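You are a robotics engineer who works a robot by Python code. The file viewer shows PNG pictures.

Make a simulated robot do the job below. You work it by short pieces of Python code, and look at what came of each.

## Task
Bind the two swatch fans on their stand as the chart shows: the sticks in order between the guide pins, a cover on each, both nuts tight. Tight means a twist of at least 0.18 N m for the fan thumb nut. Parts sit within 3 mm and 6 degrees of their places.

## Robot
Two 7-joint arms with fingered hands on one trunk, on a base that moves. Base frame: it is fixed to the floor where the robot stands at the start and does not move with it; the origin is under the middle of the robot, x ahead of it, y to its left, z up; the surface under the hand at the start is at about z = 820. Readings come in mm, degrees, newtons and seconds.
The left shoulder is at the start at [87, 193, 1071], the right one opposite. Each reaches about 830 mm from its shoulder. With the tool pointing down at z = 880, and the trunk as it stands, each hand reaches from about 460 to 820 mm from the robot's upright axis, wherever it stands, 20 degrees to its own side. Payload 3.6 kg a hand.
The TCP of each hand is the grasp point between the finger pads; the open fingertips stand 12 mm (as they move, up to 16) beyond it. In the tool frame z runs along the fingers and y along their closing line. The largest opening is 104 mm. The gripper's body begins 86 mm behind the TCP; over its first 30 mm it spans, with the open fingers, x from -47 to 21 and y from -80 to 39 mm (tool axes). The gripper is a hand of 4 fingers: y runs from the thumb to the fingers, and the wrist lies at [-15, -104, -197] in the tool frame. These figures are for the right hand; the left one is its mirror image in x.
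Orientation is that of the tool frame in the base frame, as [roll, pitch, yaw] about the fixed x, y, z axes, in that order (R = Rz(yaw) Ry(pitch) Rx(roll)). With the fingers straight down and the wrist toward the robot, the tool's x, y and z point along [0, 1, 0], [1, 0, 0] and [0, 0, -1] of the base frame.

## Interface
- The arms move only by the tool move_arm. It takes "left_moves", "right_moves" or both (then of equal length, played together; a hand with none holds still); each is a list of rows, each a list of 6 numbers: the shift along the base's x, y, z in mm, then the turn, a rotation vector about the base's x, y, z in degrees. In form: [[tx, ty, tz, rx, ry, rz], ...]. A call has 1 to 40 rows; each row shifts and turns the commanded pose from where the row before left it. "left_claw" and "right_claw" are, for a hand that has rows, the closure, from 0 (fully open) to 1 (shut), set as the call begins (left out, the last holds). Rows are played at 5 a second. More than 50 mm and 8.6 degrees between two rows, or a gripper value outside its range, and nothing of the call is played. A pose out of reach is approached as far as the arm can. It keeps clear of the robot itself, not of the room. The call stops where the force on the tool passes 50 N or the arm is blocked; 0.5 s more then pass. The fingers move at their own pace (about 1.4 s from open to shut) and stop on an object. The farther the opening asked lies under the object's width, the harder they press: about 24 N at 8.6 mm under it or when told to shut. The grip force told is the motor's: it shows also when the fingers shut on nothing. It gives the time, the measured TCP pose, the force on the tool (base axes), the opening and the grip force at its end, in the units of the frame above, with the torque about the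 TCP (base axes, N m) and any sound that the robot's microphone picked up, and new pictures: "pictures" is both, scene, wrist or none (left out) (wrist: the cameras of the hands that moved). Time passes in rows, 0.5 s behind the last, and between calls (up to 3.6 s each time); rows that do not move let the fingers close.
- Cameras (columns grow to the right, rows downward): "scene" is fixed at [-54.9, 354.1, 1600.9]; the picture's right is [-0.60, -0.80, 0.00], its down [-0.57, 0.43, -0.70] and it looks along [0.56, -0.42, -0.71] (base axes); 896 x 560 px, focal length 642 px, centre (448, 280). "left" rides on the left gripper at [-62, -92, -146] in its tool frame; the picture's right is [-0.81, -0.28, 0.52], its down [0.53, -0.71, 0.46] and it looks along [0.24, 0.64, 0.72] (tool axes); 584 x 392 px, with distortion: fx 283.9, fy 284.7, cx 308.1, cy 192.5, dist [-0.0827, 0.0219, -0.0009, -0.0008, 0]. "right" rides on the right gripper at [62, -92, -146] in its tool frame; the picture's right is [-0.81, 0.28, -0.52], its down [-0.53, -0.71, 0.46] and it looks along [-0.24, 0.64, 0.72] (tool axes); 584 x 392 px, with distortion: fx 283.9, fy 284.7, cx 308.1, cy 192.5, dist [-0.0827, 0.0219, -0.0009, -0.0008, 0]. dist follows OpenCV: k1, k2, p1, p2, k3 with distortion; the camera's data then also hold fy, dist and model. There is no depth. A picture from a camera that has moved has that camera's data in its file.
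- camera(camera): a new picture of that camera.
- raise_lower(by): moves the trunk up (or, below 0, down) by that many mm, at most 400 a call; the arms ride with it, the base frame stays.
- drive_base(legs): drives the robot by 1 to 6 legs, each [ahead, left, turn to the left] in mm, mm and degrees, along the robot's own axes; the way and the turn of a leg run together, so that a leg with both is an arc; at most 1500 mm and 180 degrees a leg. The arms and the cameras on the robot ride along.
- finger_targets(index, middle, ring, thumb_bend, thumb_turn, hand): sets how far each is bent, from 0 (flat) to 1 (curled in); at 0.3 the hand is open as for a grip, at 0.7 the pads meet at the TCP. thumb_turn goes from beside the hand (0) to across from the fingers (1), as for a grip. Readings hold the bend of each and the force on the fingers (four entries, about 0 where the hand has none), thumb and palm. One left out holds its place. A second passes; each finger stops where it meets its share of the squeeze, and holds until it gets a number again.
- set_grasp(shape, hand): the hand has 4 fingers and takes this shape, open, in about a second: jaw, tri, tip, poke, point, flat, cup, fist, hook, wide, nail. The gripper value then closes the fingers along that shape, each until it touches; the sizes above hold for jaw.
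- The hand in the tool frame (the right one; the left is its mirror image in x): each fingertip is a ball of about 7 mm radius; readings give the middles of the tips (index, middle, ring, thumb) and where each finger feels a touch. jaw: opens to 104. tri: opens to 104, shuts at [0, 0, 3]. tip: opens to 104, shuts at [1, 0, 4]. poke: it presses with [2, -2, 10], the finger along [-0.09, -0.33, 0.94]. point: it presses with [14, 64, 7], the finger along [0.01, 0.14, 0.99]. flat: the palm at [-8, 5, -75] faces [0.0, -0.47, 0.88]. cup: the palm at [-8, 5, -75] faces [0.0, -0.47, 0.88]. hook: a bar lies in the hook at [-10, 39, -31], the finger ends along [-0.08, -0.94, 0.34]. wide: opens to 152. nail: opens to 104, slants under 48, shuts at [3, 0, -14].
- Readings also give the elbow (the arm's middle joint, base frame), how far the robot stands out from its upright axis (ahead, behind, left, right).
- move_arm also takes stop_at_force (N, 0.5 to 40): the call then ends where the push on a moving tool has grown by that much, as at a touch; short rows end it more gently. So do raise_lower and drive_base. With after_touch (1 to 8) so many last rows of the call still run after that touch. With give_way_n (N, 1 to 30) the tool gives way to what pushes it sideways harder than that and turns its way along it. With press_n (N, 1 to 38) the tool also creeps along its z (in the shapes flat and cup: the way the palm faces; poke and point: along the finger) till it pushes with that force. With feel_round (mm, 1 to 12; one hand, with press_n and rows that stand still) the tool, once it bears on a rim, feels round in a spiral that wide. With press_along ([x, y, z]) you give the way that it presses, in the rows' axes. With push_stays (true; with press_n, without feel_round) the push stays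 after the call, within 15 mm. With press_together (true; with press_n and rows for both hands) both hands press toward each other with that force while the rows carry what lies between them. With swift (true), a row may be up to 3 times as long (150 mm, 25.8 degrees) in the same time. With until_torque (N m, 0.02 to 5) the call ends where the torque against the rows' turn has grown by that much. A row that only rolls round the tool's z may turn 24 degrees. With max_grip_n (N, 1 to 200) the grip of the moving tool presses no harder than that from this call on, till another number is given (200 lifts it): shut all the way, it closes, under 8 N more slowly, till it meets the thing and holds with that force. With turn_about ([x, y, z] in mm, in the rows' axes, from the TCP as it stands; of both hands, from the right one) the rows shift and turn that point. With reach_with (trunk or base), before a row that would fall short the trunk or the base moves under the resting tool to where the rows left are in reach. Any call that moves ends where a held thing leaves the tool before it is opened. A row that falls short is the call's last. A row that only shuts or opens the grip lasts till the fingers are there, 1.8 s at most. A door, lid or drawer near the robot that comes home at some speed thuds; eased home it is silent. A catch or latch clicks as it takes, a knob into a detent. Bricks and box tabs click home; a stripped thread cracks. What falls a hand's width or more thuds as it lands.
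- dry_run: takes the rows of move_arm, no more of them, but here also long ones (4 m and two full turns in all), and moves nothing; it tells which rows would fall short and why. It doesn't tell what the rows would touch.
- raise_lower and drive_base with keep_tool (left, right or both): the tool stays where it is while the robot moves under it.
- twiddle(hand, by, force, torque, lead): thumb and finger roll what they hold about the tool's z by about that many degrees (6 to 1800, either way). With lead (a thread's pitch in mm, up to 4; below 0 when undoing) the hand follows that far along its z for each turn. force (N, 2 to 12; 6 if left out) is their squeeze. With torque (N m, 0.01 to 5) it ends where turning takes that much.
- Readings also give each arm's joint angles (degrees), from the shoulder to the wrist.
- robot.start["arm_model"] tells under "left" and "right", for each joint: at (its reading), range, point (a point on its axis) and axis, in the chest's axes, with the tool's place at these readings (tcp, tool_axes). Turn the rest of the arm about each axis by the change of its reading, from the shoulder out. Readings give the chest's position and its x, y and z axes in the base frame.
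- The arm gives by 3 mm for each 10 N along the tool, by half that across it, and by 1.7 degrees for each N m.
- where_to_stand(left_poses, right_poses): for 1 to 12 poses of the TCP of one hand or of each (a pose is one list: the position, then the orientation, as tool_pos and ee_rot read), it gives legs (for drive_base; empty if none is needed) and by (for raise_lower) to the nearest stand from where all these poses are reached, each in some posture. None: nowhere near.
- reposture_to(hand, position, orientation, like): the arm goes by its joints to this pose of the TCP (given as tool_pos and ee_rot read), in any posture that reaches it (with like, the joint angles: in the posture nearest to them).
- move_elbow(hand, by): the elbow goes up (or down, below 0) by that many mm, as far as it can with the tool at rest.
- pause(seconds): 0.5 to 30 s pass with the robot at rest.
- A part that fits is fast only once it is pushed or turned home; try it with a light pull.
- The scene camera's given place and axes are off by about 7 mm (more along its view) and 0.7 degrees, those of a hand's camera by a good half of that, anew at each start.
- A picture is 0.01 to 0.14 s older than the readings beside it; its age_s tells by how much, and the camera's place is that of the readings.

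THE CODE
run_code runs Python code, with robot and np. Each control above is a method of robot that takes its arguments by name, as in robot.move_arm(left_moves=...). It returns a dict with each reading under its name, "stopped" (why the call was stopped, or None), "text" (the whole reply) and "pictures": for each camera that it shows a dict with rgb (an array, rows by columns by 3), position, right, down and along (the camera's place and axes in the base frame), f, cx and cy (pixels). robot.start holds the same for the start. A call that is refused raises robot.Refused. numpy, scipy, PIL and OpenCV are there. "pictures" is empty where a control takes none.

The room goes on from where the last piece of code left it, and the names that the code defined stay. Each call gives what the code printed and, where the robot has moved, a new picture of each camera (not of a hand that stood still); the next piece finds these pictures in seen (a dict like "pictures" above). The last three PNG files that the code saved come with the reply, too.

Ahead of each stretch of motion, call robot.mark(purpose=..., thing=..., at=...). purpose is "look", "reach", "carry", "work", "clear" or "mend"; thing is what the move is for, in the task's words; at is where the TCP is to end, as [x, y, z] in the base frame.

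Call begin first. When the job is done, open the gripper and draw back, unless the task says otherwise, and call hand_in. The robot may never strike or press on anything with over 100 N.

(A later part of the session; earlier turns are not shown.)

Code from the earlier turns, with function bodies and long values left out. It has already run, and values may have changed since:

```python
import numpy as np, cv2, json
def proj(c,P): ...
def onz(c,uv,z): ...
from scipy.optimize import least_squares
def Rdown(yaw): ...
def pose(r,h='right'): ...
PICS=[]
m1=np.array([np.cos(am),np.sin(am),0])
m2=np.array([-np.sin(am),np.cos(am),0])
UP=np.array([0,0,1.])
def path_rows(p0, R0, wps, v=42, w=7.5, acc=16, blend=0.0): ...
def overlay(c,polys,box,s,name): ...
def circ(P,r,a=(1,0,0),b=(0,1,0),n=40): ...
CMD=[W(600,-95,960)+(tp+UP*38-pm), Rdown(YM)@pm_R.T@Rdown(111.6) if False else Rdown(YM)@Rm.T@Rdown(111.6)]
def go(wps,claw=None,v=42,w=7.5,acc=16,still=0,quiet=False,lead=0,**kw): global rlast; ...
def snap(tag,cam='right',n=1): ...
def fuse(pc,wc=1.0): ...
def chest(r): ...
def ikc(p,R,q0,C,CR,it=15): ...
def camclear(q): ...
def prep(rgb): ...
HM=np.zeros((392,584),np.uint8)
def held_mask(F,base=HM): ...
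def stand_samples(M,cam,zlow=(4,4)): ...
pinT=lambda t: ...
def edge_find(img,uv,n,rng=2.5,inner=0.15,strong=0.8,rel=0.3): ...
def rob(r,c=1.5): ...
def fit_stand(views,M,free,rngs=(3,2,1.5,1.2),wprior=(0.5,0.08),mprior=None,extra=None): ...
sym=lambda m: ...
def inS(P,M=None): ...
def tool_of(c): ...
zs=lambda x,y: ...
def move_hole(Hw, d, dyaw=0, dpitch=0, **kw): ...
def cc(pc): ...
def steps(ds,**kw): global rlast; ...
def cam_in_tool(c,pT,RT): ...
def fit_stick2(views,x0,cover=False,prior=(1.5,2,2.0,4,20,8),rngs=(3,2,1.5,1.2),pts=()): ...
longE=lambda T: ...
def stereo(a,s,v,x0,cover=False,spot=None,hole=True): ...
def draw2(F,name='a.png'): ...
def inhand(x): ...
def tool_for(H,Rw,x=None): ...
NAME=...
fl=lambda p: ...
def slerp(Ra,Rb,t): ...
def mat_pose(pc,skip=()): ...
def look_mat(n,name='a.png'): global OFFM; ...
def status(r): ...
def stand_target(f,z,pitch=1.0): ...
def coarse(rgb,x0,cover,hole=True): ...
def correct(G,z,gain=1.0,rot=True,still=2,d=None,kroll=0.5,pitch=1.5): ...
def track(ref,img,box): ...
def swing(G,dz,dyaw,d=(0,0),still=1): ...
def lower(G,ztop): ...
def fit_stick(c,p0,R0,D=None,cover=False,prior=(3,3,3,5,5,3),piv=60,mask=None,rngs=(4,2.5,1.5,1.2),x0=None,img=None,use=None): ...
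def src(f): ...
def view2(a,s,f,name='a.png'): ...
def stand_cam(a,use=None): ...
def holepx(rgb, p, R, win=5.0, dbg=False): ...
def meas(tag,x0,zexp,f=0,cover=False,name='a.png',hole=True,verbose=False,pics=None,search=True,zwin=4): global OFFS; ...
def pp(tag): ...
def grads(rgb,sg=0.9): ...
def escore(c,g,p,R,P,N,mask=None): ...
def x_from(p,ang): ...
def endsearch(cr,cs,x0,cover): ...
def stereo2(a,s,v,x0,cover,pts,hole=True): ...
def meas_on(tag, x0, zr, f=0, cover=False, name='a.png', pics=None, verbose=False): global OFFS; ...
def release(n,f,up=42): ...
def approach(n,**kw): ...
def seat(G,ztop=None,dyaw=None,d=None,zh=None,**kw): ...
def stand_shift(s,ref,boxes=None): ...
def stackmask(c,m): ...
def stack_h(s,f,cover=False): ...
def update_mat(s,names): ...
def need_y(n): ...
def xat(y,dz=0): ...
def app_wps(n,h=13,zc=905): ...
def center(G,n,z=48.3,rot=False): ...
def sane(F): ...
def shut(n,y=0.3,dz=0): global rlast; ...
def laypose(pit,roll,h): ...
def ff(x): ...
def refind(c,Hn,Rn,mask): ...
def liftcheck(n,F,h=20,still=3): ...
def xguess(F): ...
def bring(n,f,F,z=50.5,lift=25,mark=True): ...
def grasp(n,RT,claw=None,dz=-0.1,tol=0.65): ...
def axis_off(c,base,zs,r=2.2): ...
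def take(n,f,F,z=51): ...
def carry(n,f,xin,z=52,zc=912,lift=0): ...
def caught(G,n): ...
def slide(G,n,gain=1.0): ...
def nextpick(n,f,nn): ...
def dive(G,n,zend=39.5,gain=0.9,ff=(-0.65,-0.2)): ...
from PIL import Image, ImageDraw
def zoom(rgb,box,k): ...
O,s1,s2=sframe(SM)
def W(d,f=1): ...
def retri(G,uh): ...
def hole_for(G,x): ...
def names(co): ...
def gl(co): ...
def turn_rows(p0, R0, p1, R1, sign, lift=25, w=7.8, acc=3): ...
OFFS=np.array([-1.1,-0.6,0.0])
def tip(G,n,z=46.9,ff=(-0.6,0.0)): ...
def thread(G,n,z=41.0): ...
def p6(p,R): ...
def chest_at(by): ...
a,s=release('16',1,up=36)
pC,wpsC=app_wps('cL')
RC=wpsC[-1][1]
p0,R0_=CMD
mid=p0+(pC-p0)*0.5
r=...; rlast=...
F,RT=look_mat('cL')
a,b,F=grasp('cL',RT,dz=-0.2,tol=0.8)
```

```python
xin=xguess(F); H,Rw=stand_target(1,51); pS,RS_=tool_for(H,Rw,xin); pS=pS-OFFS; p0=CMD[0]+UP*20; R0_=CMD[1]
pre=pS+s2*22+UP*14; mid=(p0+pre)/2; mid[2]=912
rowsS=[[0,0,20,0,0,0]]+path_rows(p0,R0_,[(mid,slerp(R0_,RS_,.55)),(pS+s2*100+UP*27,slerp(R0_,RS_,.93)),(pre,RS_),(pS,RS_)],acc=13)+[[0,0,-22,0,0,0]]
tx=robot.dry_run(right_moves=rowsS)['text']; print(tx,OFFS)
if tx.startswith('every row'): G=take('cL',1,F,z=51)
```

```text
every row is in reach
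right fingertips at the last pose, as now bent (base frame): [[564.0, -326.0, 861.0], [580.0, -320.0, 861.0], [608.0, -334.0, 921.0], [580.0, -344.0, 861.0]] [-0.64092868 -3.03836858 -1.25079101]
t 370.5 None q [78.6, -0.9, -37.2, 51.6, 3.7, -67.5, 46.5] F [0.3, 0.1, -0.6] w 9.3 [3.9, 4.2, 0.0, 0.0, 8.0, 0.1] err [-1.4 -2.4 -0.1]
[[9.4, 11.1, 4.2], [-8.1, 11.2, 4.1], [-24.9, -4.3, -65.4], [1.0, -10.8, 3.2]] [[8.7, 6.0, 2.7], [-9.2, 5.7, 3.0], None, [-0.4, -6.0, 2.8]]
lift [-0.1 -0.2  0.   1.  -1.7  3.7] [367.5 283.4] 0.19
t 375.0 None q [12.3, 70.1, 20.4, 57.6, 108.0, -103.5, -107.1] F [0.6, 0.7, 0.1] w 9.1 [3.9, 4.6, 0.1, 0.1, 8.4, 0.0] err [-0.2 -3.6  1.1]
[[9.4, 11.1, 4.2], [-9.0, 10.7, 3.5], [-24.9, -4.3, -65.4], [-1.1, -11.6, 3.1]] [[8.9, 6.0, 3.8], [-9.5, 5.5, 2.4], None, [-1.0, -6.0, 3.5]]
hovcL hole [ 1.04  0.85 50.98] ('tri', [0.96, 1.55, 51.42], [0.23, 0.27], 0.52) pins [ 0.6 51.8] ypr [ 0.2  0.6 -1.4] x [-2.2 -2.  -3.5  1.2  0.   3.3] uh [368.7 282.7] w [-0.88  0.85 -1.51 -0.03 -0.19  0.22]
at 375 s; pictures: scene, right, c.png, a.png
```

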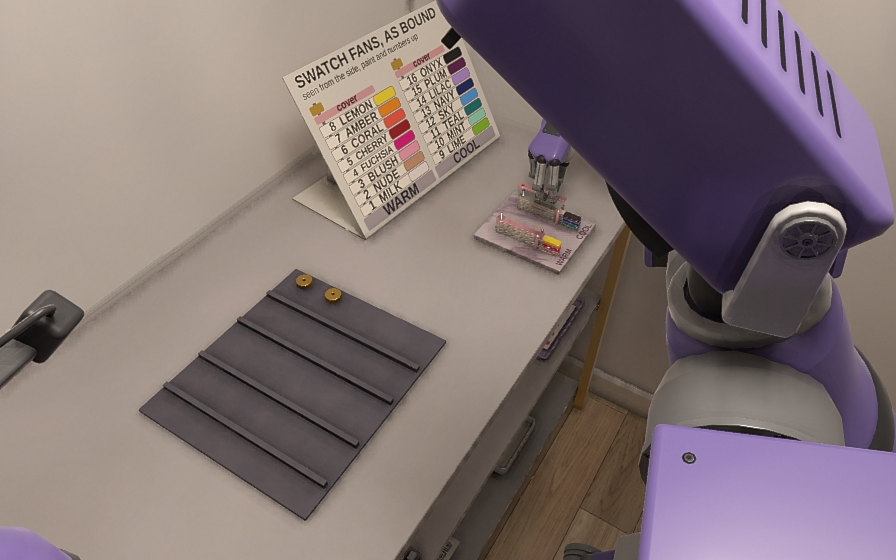

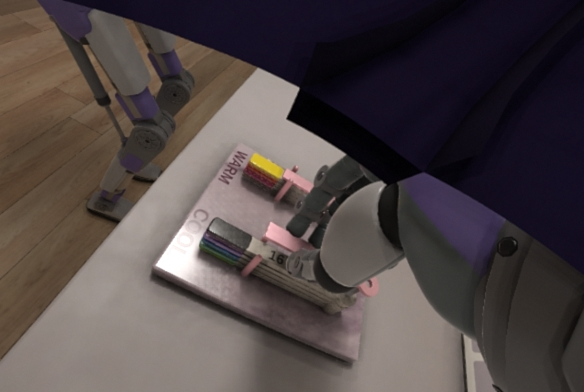

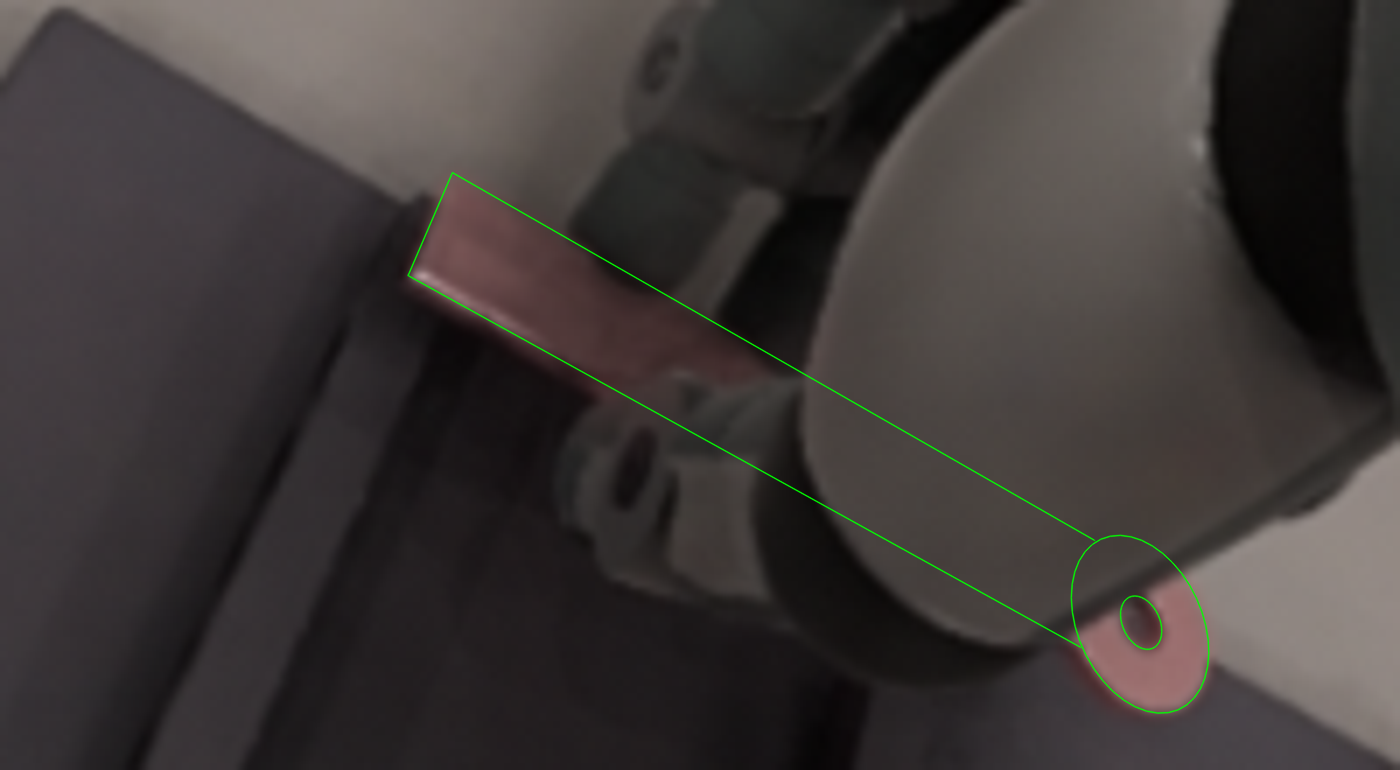

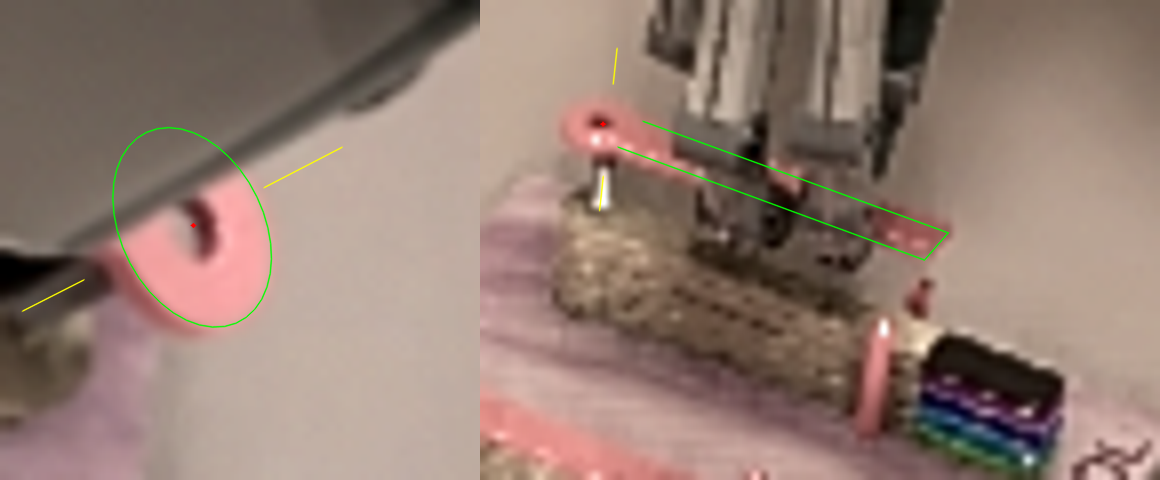

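```python
qn=np.array(rlast['right_joint angles']); C_,CR_=chest(rlast); print(np.round(camclear(qn),1),rlast['right_elbow'],rlast['right_wrist_torque'])
q2_,e=ikc(pose(rlast)[0]-UP*21,pose(rlast)[1],qn,C_,CR_,30); print(np.round(q2_),np.round(camclear(q2_),1))
print(np.round(camclear(np.array([51.2,71.8,-58.9,34.5,134.8,-91.8,-125.1])),1), np.round(camclear(np.array([45.9,76.4,-53.1,41.6,136.0,-89.6,-122.4])),1))
print(robot.dry_run(right_moves=[[0,0,-5,0,0,0]]*5)['text'])
```

```text
[76.2 52.6] [357.8, -403.3, 1105.9] [0.02, -0.01, -0.01]
[  17.   69.   15.   54.  107. -102. -110.] [73.3 56.7]
[52.  76.7] [52.9 76. ]
every row is in reach
right fingertips at the last pose, as now bent (base frame): [[564.0, -326.0, 858.0], [581.0, -320.0, 858.0], [607.0, -332.0, 924.0], [580.0, -343.0, 857.0]]
at 375 s; pictures: scene
```

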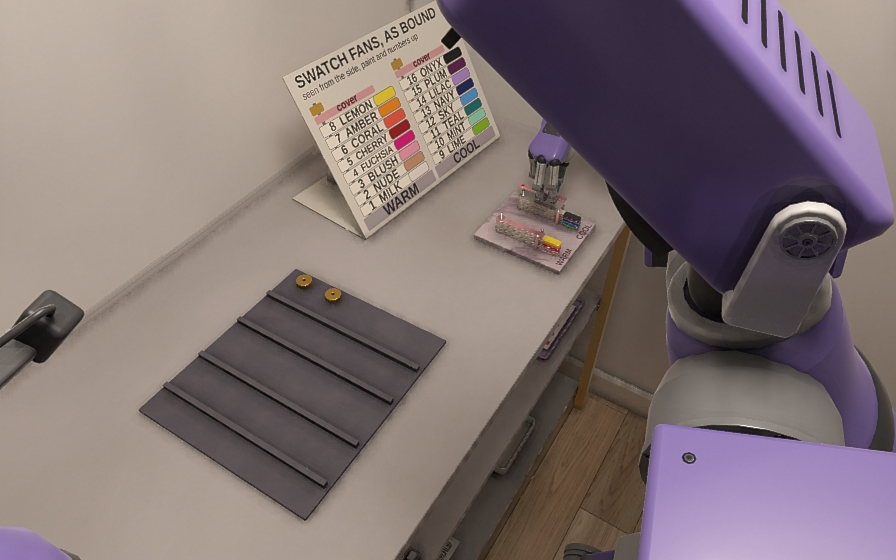

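```python
G=tip(G,'cL',z=47.6,ff=(-0.6,0.0))
```

```text
t 375.7 None F [-0.1, 0.3, -0.2] err [-2.  -1.9  1.7] w 9.1 [4.0, 4.4, 0.1, 0.0, 8.2, 0.1]
hovcL hole [-0.64  0.9  47.65] ('tri', [-0.82, 1.77, 47.9], [0.01, 0.02], 0.42) pins [ 1.4 47.7] ypr [-0.4  0.  -1.7] x [-2.6 -3.  -5.1  0.8  0.7  3.1] uh [368.4 282.6] w [ 0.13 -0.5  -0.07  0.01 -0.08  0.04]
at 376 s; pictures: scene, right, b.png
```

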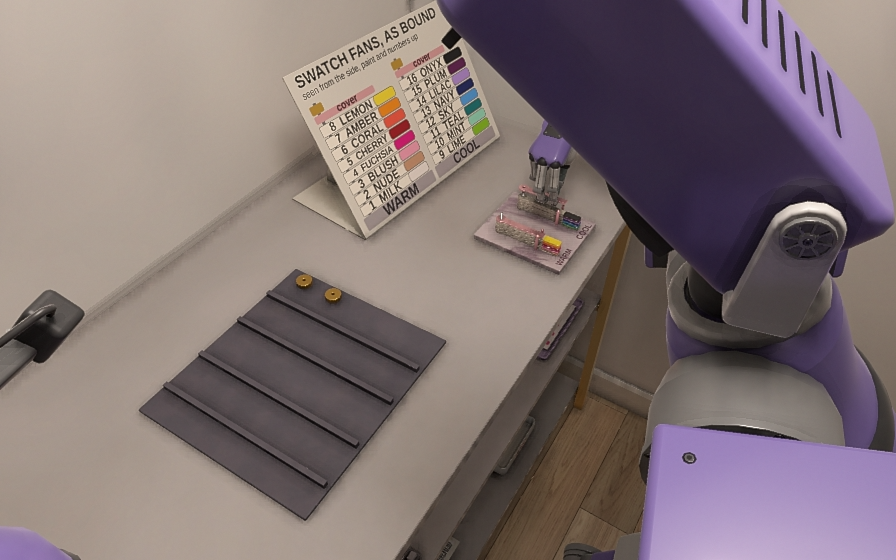

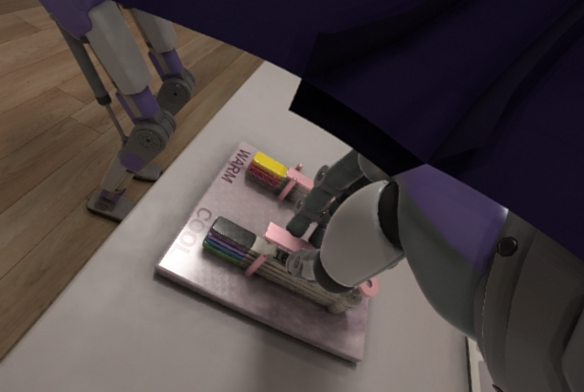

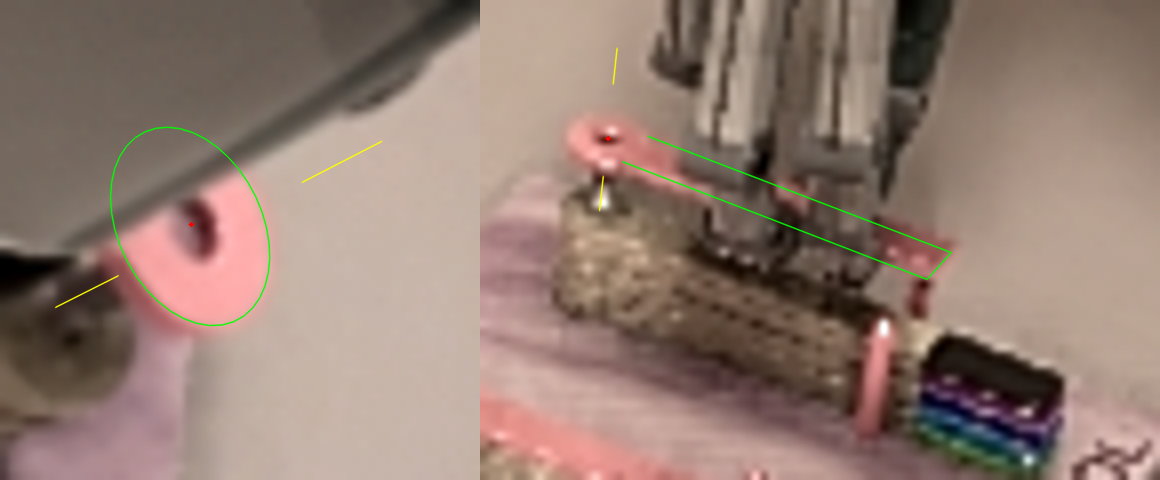

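```python
G0=G; G['tri0']=np.array([-0.3,1.15,47.7]); G['d']=np.array([-0.3,1.15,47.7]); G=thread(G,'cL',z=41.5)
```

```text
t 376.9 None F [-0.4, 0.4, -0.5] err [-1.6 -0.9 -0.4] w 9.2 [4.1, 4.1, 0.0, 0.0, 8.0, 0.1]
thrcL z 36.5 hole [-0.92 -0.67 36.71] pins [ 0.4 41.1] ypr [-0.8  3.3  1. ] x [-1.9 -2.3 -5.   0.1 -2.5  5.8] uh [364.6 284.8] w [-0.44 -0.76 -0.3  -0.   -0.05  0.04]
pitch change -3.1
at 377 s; pictures: scene, right, a.png
```

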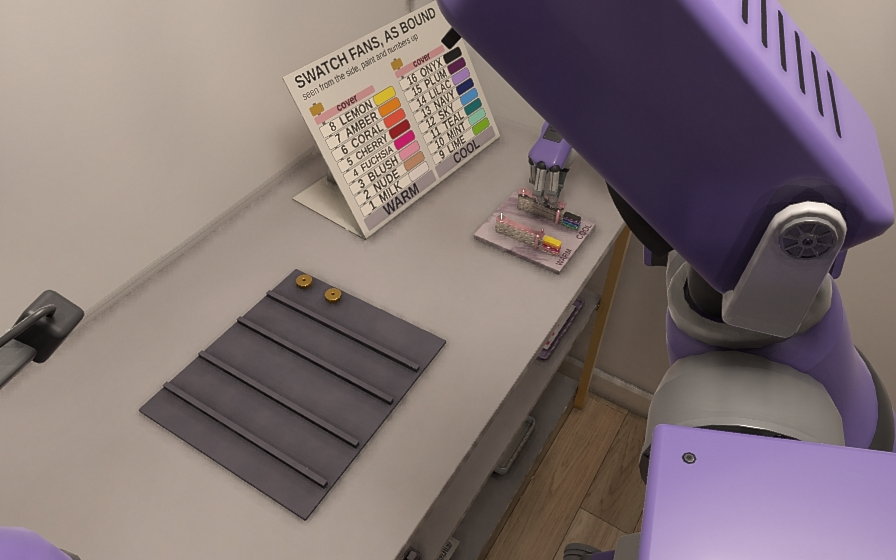

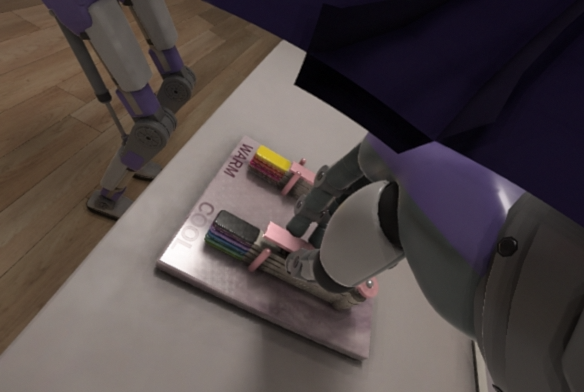

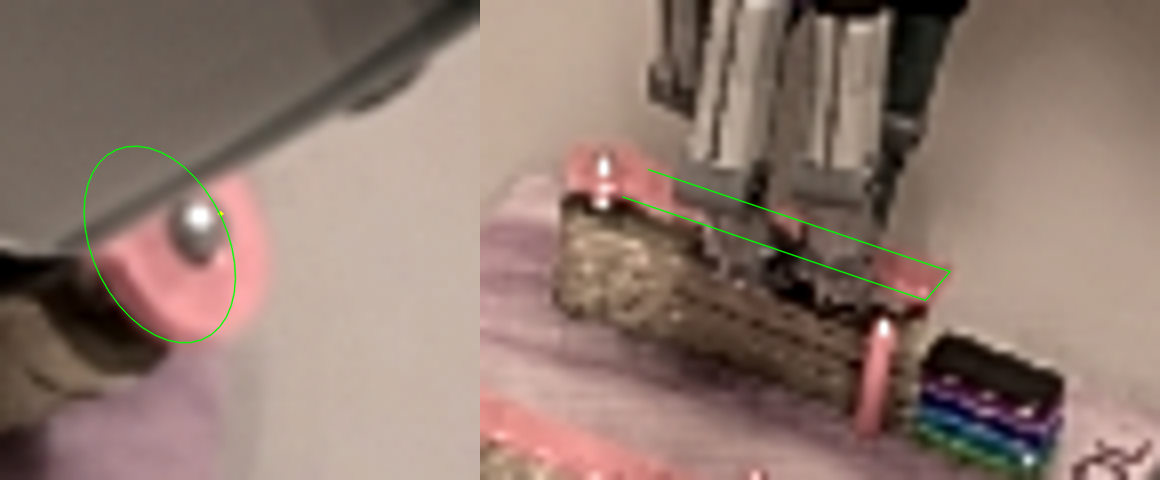

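```python
G=meas_on('thrcL',G0['x'],(39.5,43),1,cover=True,pics=(G['a'],G['s']))
```

```text
thrcL z 39.5 hole [-0.72 -1.06 40.55] pins [ 0.4 41. ] ypr [-1.1  0.4  0.4] x [-2.  -2.3 -4.2  0.   0.5  5.2] uh [368.1 283.7] w [-0.44 -0.76 -0.3  -0.   -0.05  0.04]
at 377 s; pictures: a.png
```

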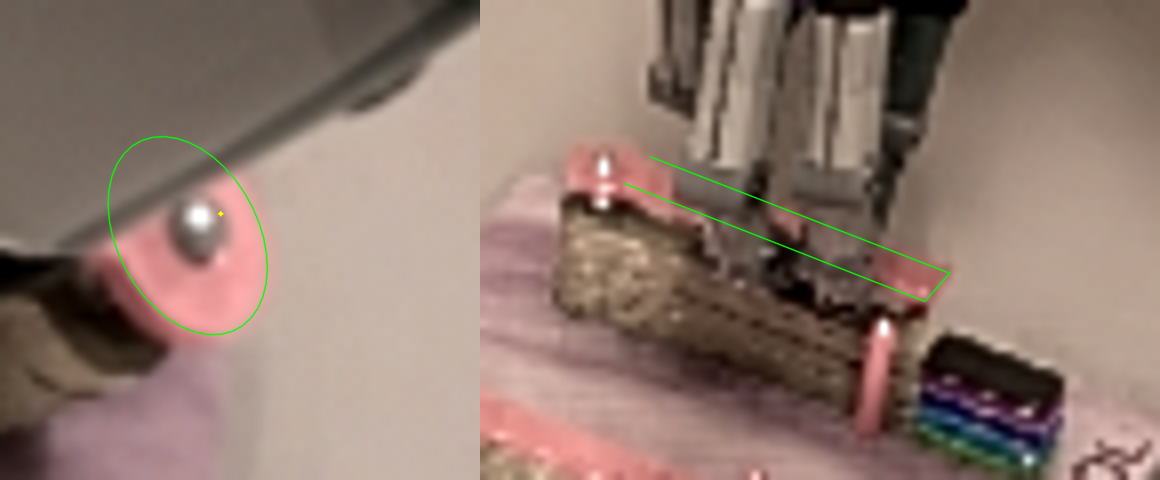

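```python
a,s=seat(G,ztop=30.6)
```

```text
t 378.2 None q [15.9, 68.7, 16.1, 54.7, 106.4, -102.7, -110.1] F [0.5, 0.0, 0.6] w 9.2 [4.2, 4.1, 0.0, 0.1, 8.1, 0.0] err [-0.4 -1.8 -0.4]
  dyaw 0.6 dz 10.3 [[9.4, 11.1, 4.2], [-9.0, 10.7, 3.5], [-24.9, -4.3, -65.4], [-1.1, -11.6, 3.1]] [[9.4, 5.2, 3.0], [-9.5, 5.9, 2.4], None, [-0.5, -6.3, 2.2]]
at 379 s; pictures: scene, right, a.png
```

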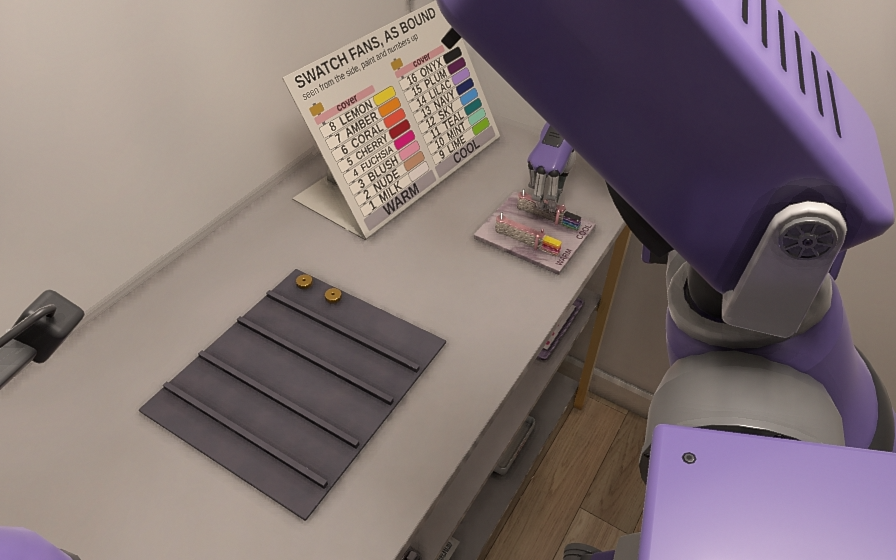

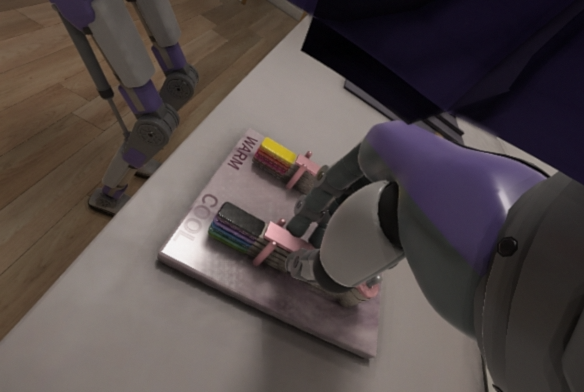

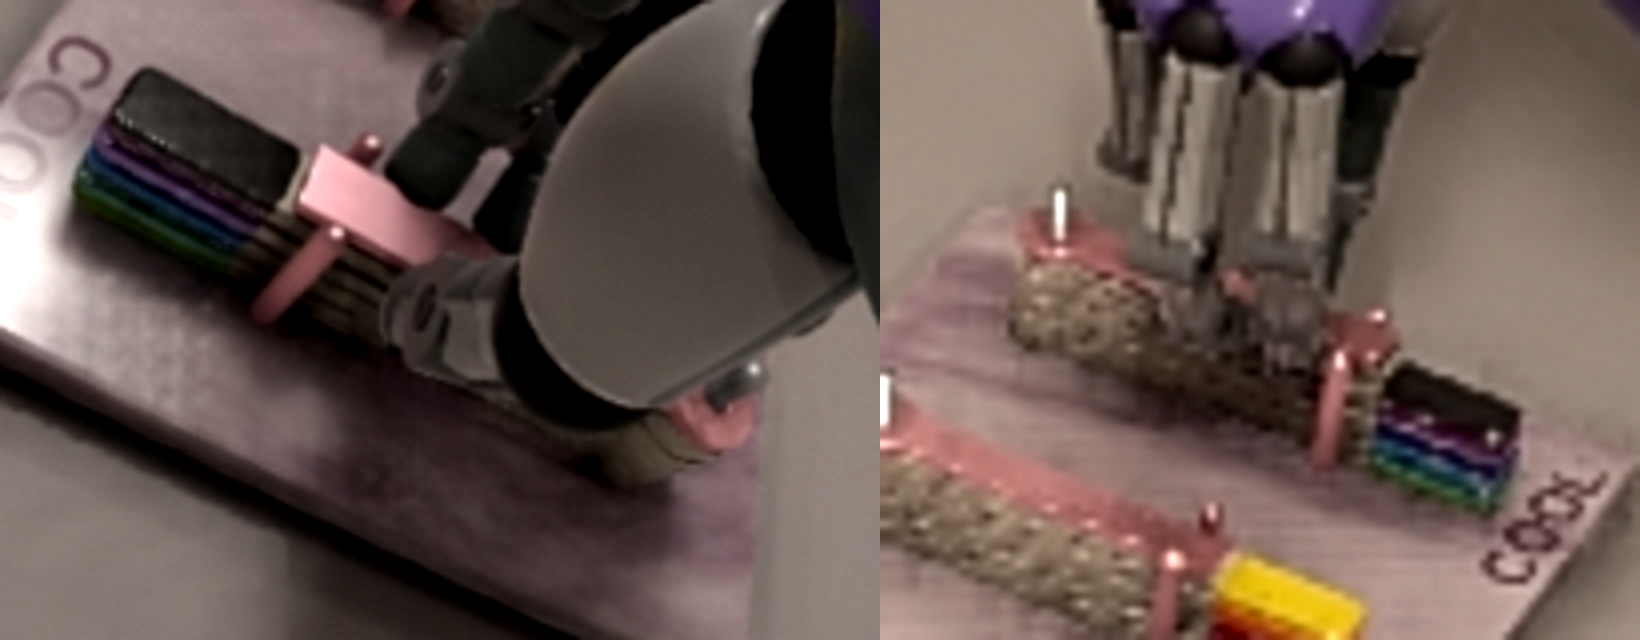

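```python
def isbrass(rgb):
    f=rgb.astype(float); r_,g_,b_=f[...,0],f[...,1],f[...,2]
    return (r_>b_*1.7+8)&(g_>b_*1.3+3)&(g_>0.5*r_)&(g_<0.9*r_)&(r_>45)
from scipy import ndimage as ndi
tiles=[]; NUTPICS=[]
for pc in PICS:
    if pc['cam']!='right': continue
    m=ndi.binary_opening(isbrass(pc['c']['rgb']),iterations=2); lab,nl=ndi.label(m)
    for i_ in range(1,nl+1):
        ys,xs=np.nonzero(lab==i_)
        if len(xs)>600 and len(xs)<6000 and 0.6<(np.ptp(xs)+1)/(np.ptp(ys)+1)<1.6 and len(xs)>0.6*(np.ptp(xs)+1)*(np.ptp(ys)+1):
            NUTPICS.append((pc,xs.mean(),ys.mean(),len(xs)))
print([(p_['tag'],round(x_),round(y_),n_) for p_,x_,y_,n_ in NUTPICS])
NUTPICS.sort(key=lambda t:-t[3]); seen_t=set()
for pc,x_,y_,n_ in NUTPICS:
    if (pc['tag'],round(x_/20)) in seen_t or len(tiles)>=8: continue
    seen_t.add((pc['tag'],round(x_/20))); x0=int(x_)-32; y0=int(y_)-32
    t_=zoom(np.clip(pc['c']['rgb'].astype(float)*1.4,0,255),(x0,y0,x0+64,y0+64),7); ImageDraw.Draw(t_).text((5,5),pc['tag']); tiles.append(np.array(t_))
while len(tiles)<8: tiles.append(np.zeros_like(tiles[0]))
Image.fromarray(np.vstack([np.hstack(tiles[:4]),np.hstack(tiles[4:])])).save('a.png')
```

```text
[('above1', 348, 370, 985), ('pre1', 416, 376, 1096), ('touch1', 425, 374, 1273), ('at1', 425, 370, 1392), ('grip1', 425, 370, 1378), ('lift1', 405, 295, 692), ('lift1', 397, 374, 1109), ('pre2', 416, 321, 943), ('at2', 427, 318, 864), ('lift2', 408, 328, 933), ('hov8', 233, 238, 1101), ('pre11', 392, 334, 789), ('at11', 402, 332, 841), ('at11', 402, 332, 843), ('grip11', 402, 332, 834), ('g11b', 402, 332, 830), ('lift11', 385, 336, 760), ('pre16', 392, 289, 708), ('at16', 405, 285, 740), ('at16', 404, 284, 763), ('at16', 404, 285, 770), ('grip16', 404, 285, 766)]
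at 379 s; pictures: a.png
```

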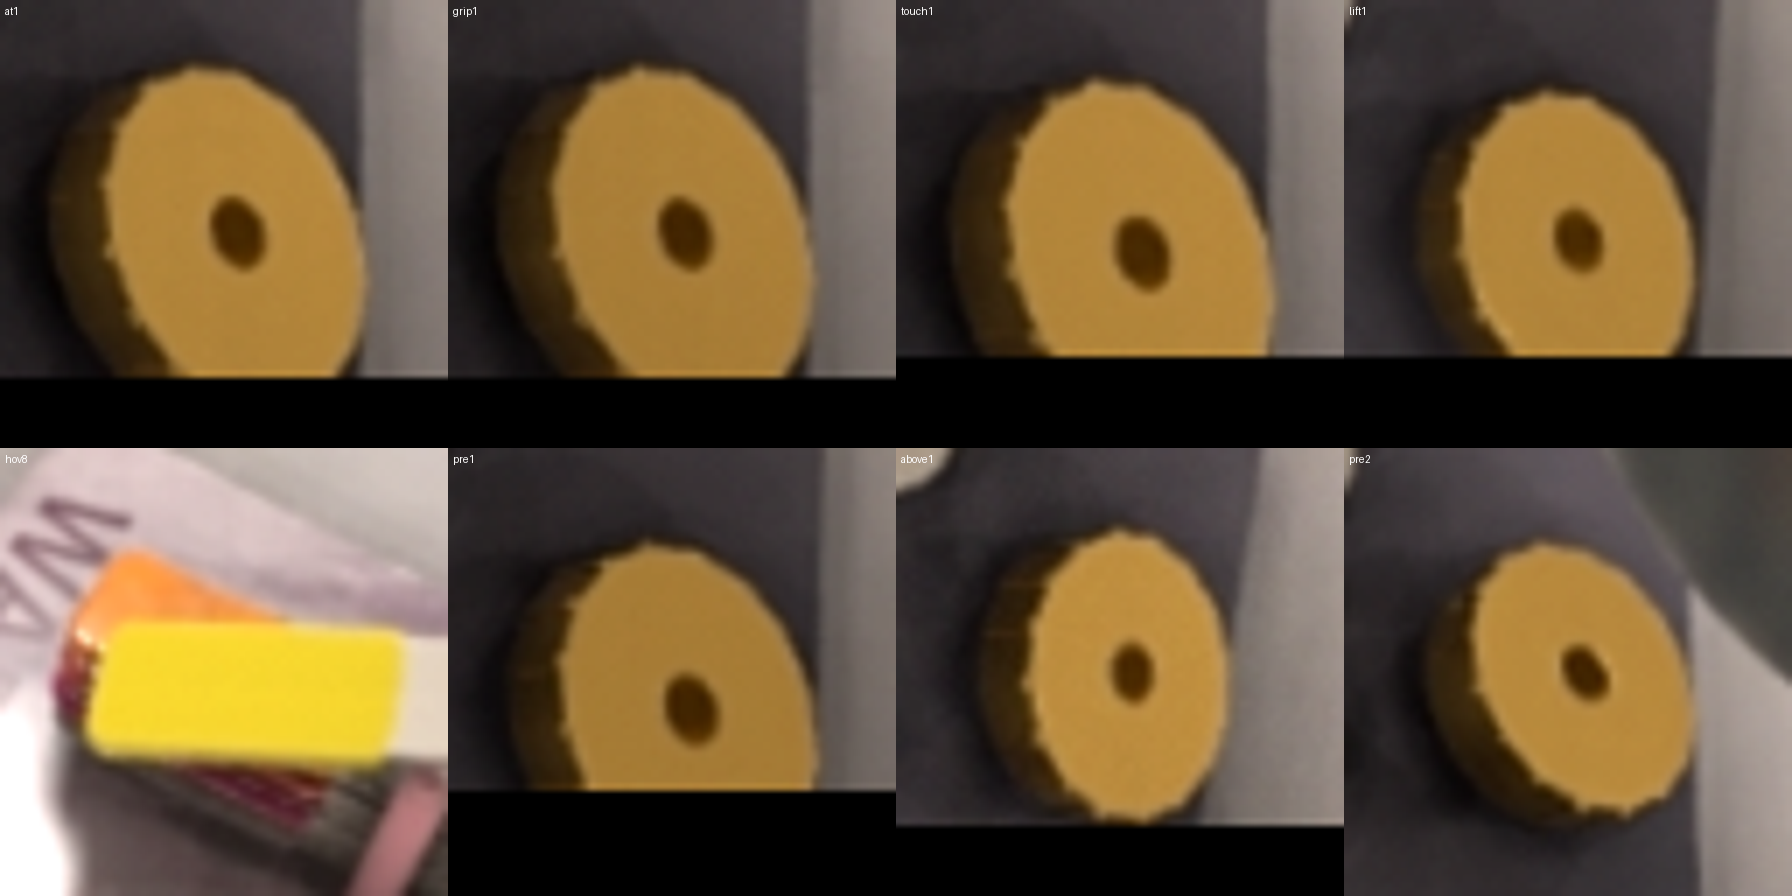

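```python
def nut_hole(rgb,x,y,w=9):
    f=rgb.astype(float)[...,0]; x=int(round(x)); y=int(round(y)); P=f[y-w:y+w+1,x-w:x+w+1]
    top=np.median(P); m=P<top*0.72; lab,nl=ndi.label(m)
    best=None
    for i_ in range(1,nl+1):
        ys,xs=np.nonzero(lab==i_)
        if ys.min()==0 or xs.min()==0 or ys.max()==P.shape[0]-1 or xs.max()==P.shape[1]-1: continue
        if best is None or len(xs)>best[0]: best=(len(xs),i_)
    if best is None: return None
    mm=ndi.binary_dilation(lab==best[1],iterations=1); wg=np.clip((top-P)/(top-np.percentile(P[lab==best[1]],30)),0,1)*mm
    Y,X=np.mgrid[:P.shape[0],:P.shape[1]]; return np.array([x-w+(wg*X).sum()/wg.sum(),y-w+(wg*Y).sum()/wg.sum()])
sN=snap('nuts','scene',n=6); csN=cc(sN)
NUT=[677*m1-157*m2+UP*832,617*m1-158*m2+UP*832]; OBS=[[],[]]
for k in (0,1):
    u=proj(csN,NUT[k]); uh=nut_hole(csN['rgb'],u[0],u[1],4); print('scene',np.round(u,1),uh)
    if uh is not None: OBS[k].append((csN,uh,'scene'))
for pc in PICS:
    if pc['cam']!='right' or pc['tag'] in('hov8',): continue
    if not any(pc['tag'].startswith(t) for t in ('above','pre','touch','at','grip','g11','lift','nail','la')): continue
    fuse(pc,0); c=cc(pc)
    for k in (0,1):
        if (NUT[k]-c['position'])@c['along']<50: continue
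        u=proj(c,NUT[k])
        if not(12<u[0]<570 and 12<u[1]<380): continue
        if HM[int(u[1]),int(u[0])] or isbrass(c['rgb'][int(u[1])-8:int(u[1])+9,int(u[0])-8:int(u[0])+9]).mean()<0.5: continue
        uh=nut_hole(c['rgb'],u[0],u[1],9)
        if uh is not None: OBS[k].append((c,uh,pc['tag']))
for k in (0,1):
    def f_(P): return np.concatenate([(proj(c,P)-u)*np.linalg.norm(P-c['position'])/c['f']*(1.5 if t=='scene' else 1) for c,u,t in OBS[k]])
    so=least_squares(f_,NUT[k],loss='soft_l1'); NUT[k]=so.x; print(k,np.round(so.x,2),[(t,list(np.round(e,1))) for (c,u,t),e in zip(OBS[k],so.fun.reshape(-1,2))])
```

```text
scene [298.  285.4] None
scene [327.3 299.1] [325.98493976 299.73795181]
Traceback (most recent call last):
  File "code250", line 30, in <module>
    so=least_squares(f_,NUT[k],loss='soft_l1'); NUT[k]=so.x; print(k,np.round(so.x,2),[(t,list(np.round(e,1))) for (c,u,t),e in zip(OBS[k],so.fun.reshape(-1,2))])
  File "code250", line 29, in f_
    def f_(P): return np.concatenate([(proj(c,P)-u)*np.linalg.norm(P-c['position'])/c['f']*(1.5 if t=='scene' else 1) for c,u,t in OBS[k]])
                      ~~~~~~~~~~~~~~^^^^^^^^^^^^^^^^^^^^^^^^^^^^^^^^^^^^^^^^^^^^^^^^^^^^^^^^^^^^^^^^^^^^^^^^^^^^^^^^^^^^^^^^^^^^^^^^^^^^^^^
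ValueError: need at least one array to concatenate
at 379 s; pictures: none, as the robot has not moved
```

```python
NUT=[np.array(onz(csN,np.array(u,float),832)) for u in ((303.5,279.5),(332.5,293.5))]; print(NUT)
OBS=[[],[]]
for k in (0,1):
    u=proj(csN,NUT[k]); uh=nut_hole(csN['rgb'],u[0],u[1],4); print('scene',np.round(u,1),uh)
    if uh is not None: OBS[k].append((csN,uh,'scene'))
for pc in PICS:
    if pc['cam']!='right': continue
    if not any(pc['tag'].startswith(t) for t in ('above','pre','touch','at','grip','g11','lift','nail','la')): continue
    fuse(pc,0); c=cc(pc)
    for k in (0,1):
        if (NUT[k]-c['position'])@c['along']<50: continue
        u=proj(c,NUT[k])
        if not(12<u[0]<570 and 12<u[1]<380): continue
        if HM[int(u[1]),int(u[0])] or isbrass(c['rgb'][int(u[1])-8:int(u[1])+9,int(u[0])-8:int(u[0])+9]).mean()<0.5: continue
        uh=nut_hole(c['rgb'],u[0],u[1],9)
        if uh is not None: OBS[k].append((c,uh,pc['tag']))
for k in (0,1):
    def fres(P): return np.concatenate([(proj(c,P)-u)*np.linalg.norm(P-c['position'])/c['f']*(1.5 if t=='scene' else 1) for c,u,t in OBS[k]])
    so=least_squares(fres,NUT[k],loss='soft_l1'); NUT[k]=so.x; print(k,np.round(so.x,2),[(t,[float(z) for z in np.round(e,1)]) for (c,u,t),e in zip(OBS[k],so.fun.reshape(-1,2))])
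```

```text
[array([692.25163711, 101.10975718, 832.        ]), array([636.42805724,  77.93999658, 832.        ])]
scene [303.5 279.5] [303.60096154 279.60576923]
scene [332.5 293.5] [332.51517136 293.56559703]
0 [687.08 102.75 837.  ] [('scene', [-0.0, -0.0]), ('above1', [-0.1, 0.2]), ('lift1', [0.4, 0.1]), ('lay8', [0.7, 0.3]), ('laid8', [0.0, -0.9]), ('nail8', [0.5, -0.6]), ('nail8d', [0.9, 0.0]), ('pre11', [-0.2, 0.3]), ('at11', [-0.6, 0.2]), ('at11', [-0.6, 0.3]), ('grip11', [-0.7, 0.3]), ('g11b', [-0.7, 0.3]), ('lift11', [0.5, -1.1])]
1 [631.8   79.88 837.07] [('scene', [-0.2, -0.1]), ('above1', [-0.2, -0.2]), ('pre1', [-0.2, -0.1]), ('at1', [-0.7, 0.2]), ('grip1', [-0.6, 0.2]), ('lift1', [0.3, -0.3]), ('pre2', [-0.7, 0.5]), ('at2', [0.1, 0.7]), ('grip2', [0.0, 0.8]), ('lift2', [-0.8, -0.2]), ('nail8', [0.4, -0.7]), ('nail8b', [0.6, 0.4]), ('nail8c', [0.6, 0.3]), ('nail8d', [0.1, -0.4]), ('pre16', [-1.1, 0.3]), ('at16', [0.8, 0.2]), ('at16', [0.6, -0.0]), ('at16', [0.5, -0.1]), ('grip16', [0.5, -0.1]), ('lift16', [-0.1, -0.3])]
at 379 s; pictures: none, as the robot has not moved
```

```python
tiles=[]
for k,tg in [(0,'pre11'),(0,'at11'),(1,'pre2'),(1,'at16'),(1,'at1'),(1,'lift2'),(1,'nail8'),(0,'nail8')]:
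    c,uh,t=[o for o in OBS[k] if o[2]==tg][0]
    P0=np.array(onz(c,uh,NUT[k][2])); img=prep(c['rgb']); th=np.linspace(0,2*np.pi,72,endpoint=False); dirs=np.c_[np.cos(th),np.sin(th),0*th]
    uv=proj(c,P0+12.8*dirs); nn=proj(c,P0+13.8*dirs)-uv; sc=np.linalg.norm(nn,axis=1); nn/=sc[:,None]; ok=(uv[:,1]<386)
    off,st=edge_find(img,uv[ok],nn[ok],3,inner=0,strong=3); rr=12.8+off/sc[ok]
    print(k,tg,'r',np.round(np.nanmedian(rr),2))
    x0=int(uh[0])-34; y0=int(uh[1])-30; c2=dict(c); c2['rgb']=np.clip(255*(c['rgb']/255.)**0.6,0,255).astype(np.uint8)
    tiles.append(overlay(c2,[(circ(P0,np.nanmedian(rr)),(0,255,0)),(circ(P0,2.6),(0,255,0))]+[(circ(P0-UP*h_,np.nanmedian(rr)),col) for h_,col in ((8,(255,0,0)),(10,(0,255,255)),(12,(255,255,0)))],(x0,y0,x0+64,y0+64),7,None))
Image.fromarray(np.vstack([np.hstack(tiles[:4]),np.hstack(tiles[4:])])).save('a.png')
```

```text
0 pre11 r 12.94
0 at11 r 12.98
1 pre2 r 13.04
1 at16 r 12.85
1 at1 r 12.97
1 lift2 r 13.07
1 nail8 r 13.31
0 nail8 r 13.1
at 379 s; pictures: a.png
```

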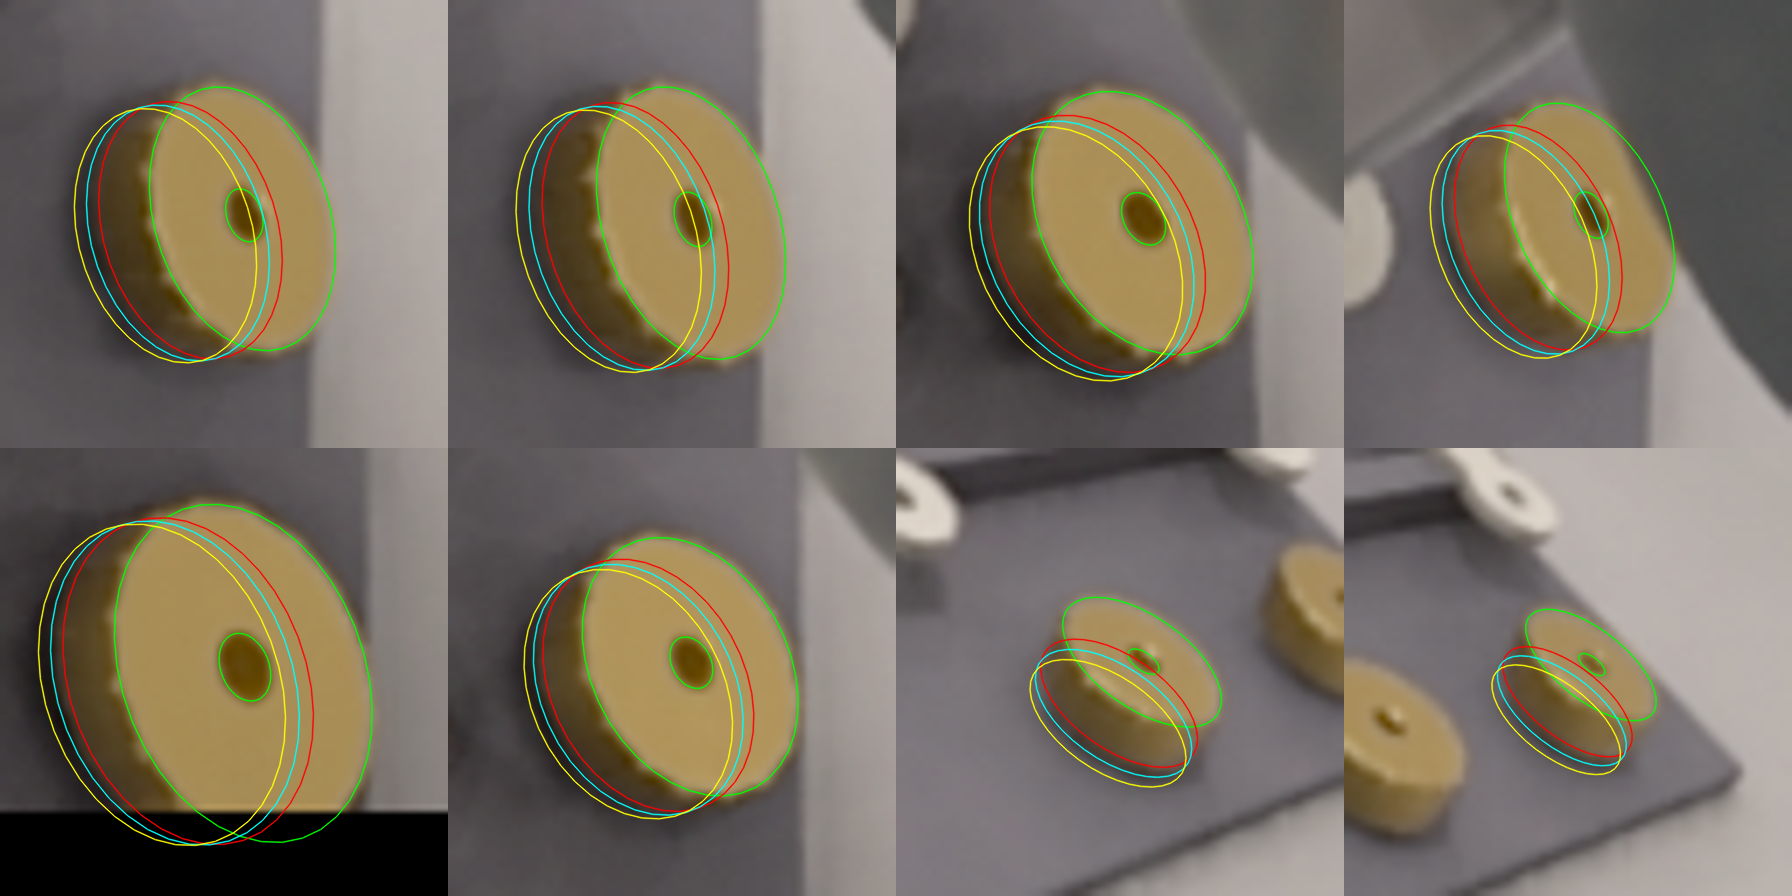

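```python
a,s=release('cL',1,up=34); print('stack',stack_h(s,1,True)[1:])
RN=Rdown(167)
pN=NUT[1]+UP*(1.0+16)-RN@np.array([1,0,0]); p0,R0_=CMD
mid=p0+(pN-p0)*0.5; mid[2]=905
wN=[(mid,slerp(R0_,RN,0.6)),(pN+(p0-pN)*[0.08,0.08,0]+UP*20,RN),(pN,RN)]
print(robot.dry_run(right_moves=path_rows(p0,R0_,wN)+[[0,0,-16,0,0,0]])['text'])
```

```text
t 380.5 None q [9.5, 71.7, 22.8, 58.9, 110.0, -104.0, -106.3] F [-1.4, 0.5, 0.0] w 13.0 [0.0, 0.0, 0.1, 0.0, 0.0, 0.0] err [-1.6 -1.1  0.8]
stack (array([ -0.32, -78.46,  29.23]), array([-100.29,  -79.61,   26.97]))
every row is in reach
right fingertips at the last pose, as now bent (base frame): [[626.0, 94.0, 834.0], [644.0, 90.0, 834.0], [654.0, 66.0, 893.0], [628.0, 64.0, 835.0]]
at 380 s; pictures: scene, right, c.png
```

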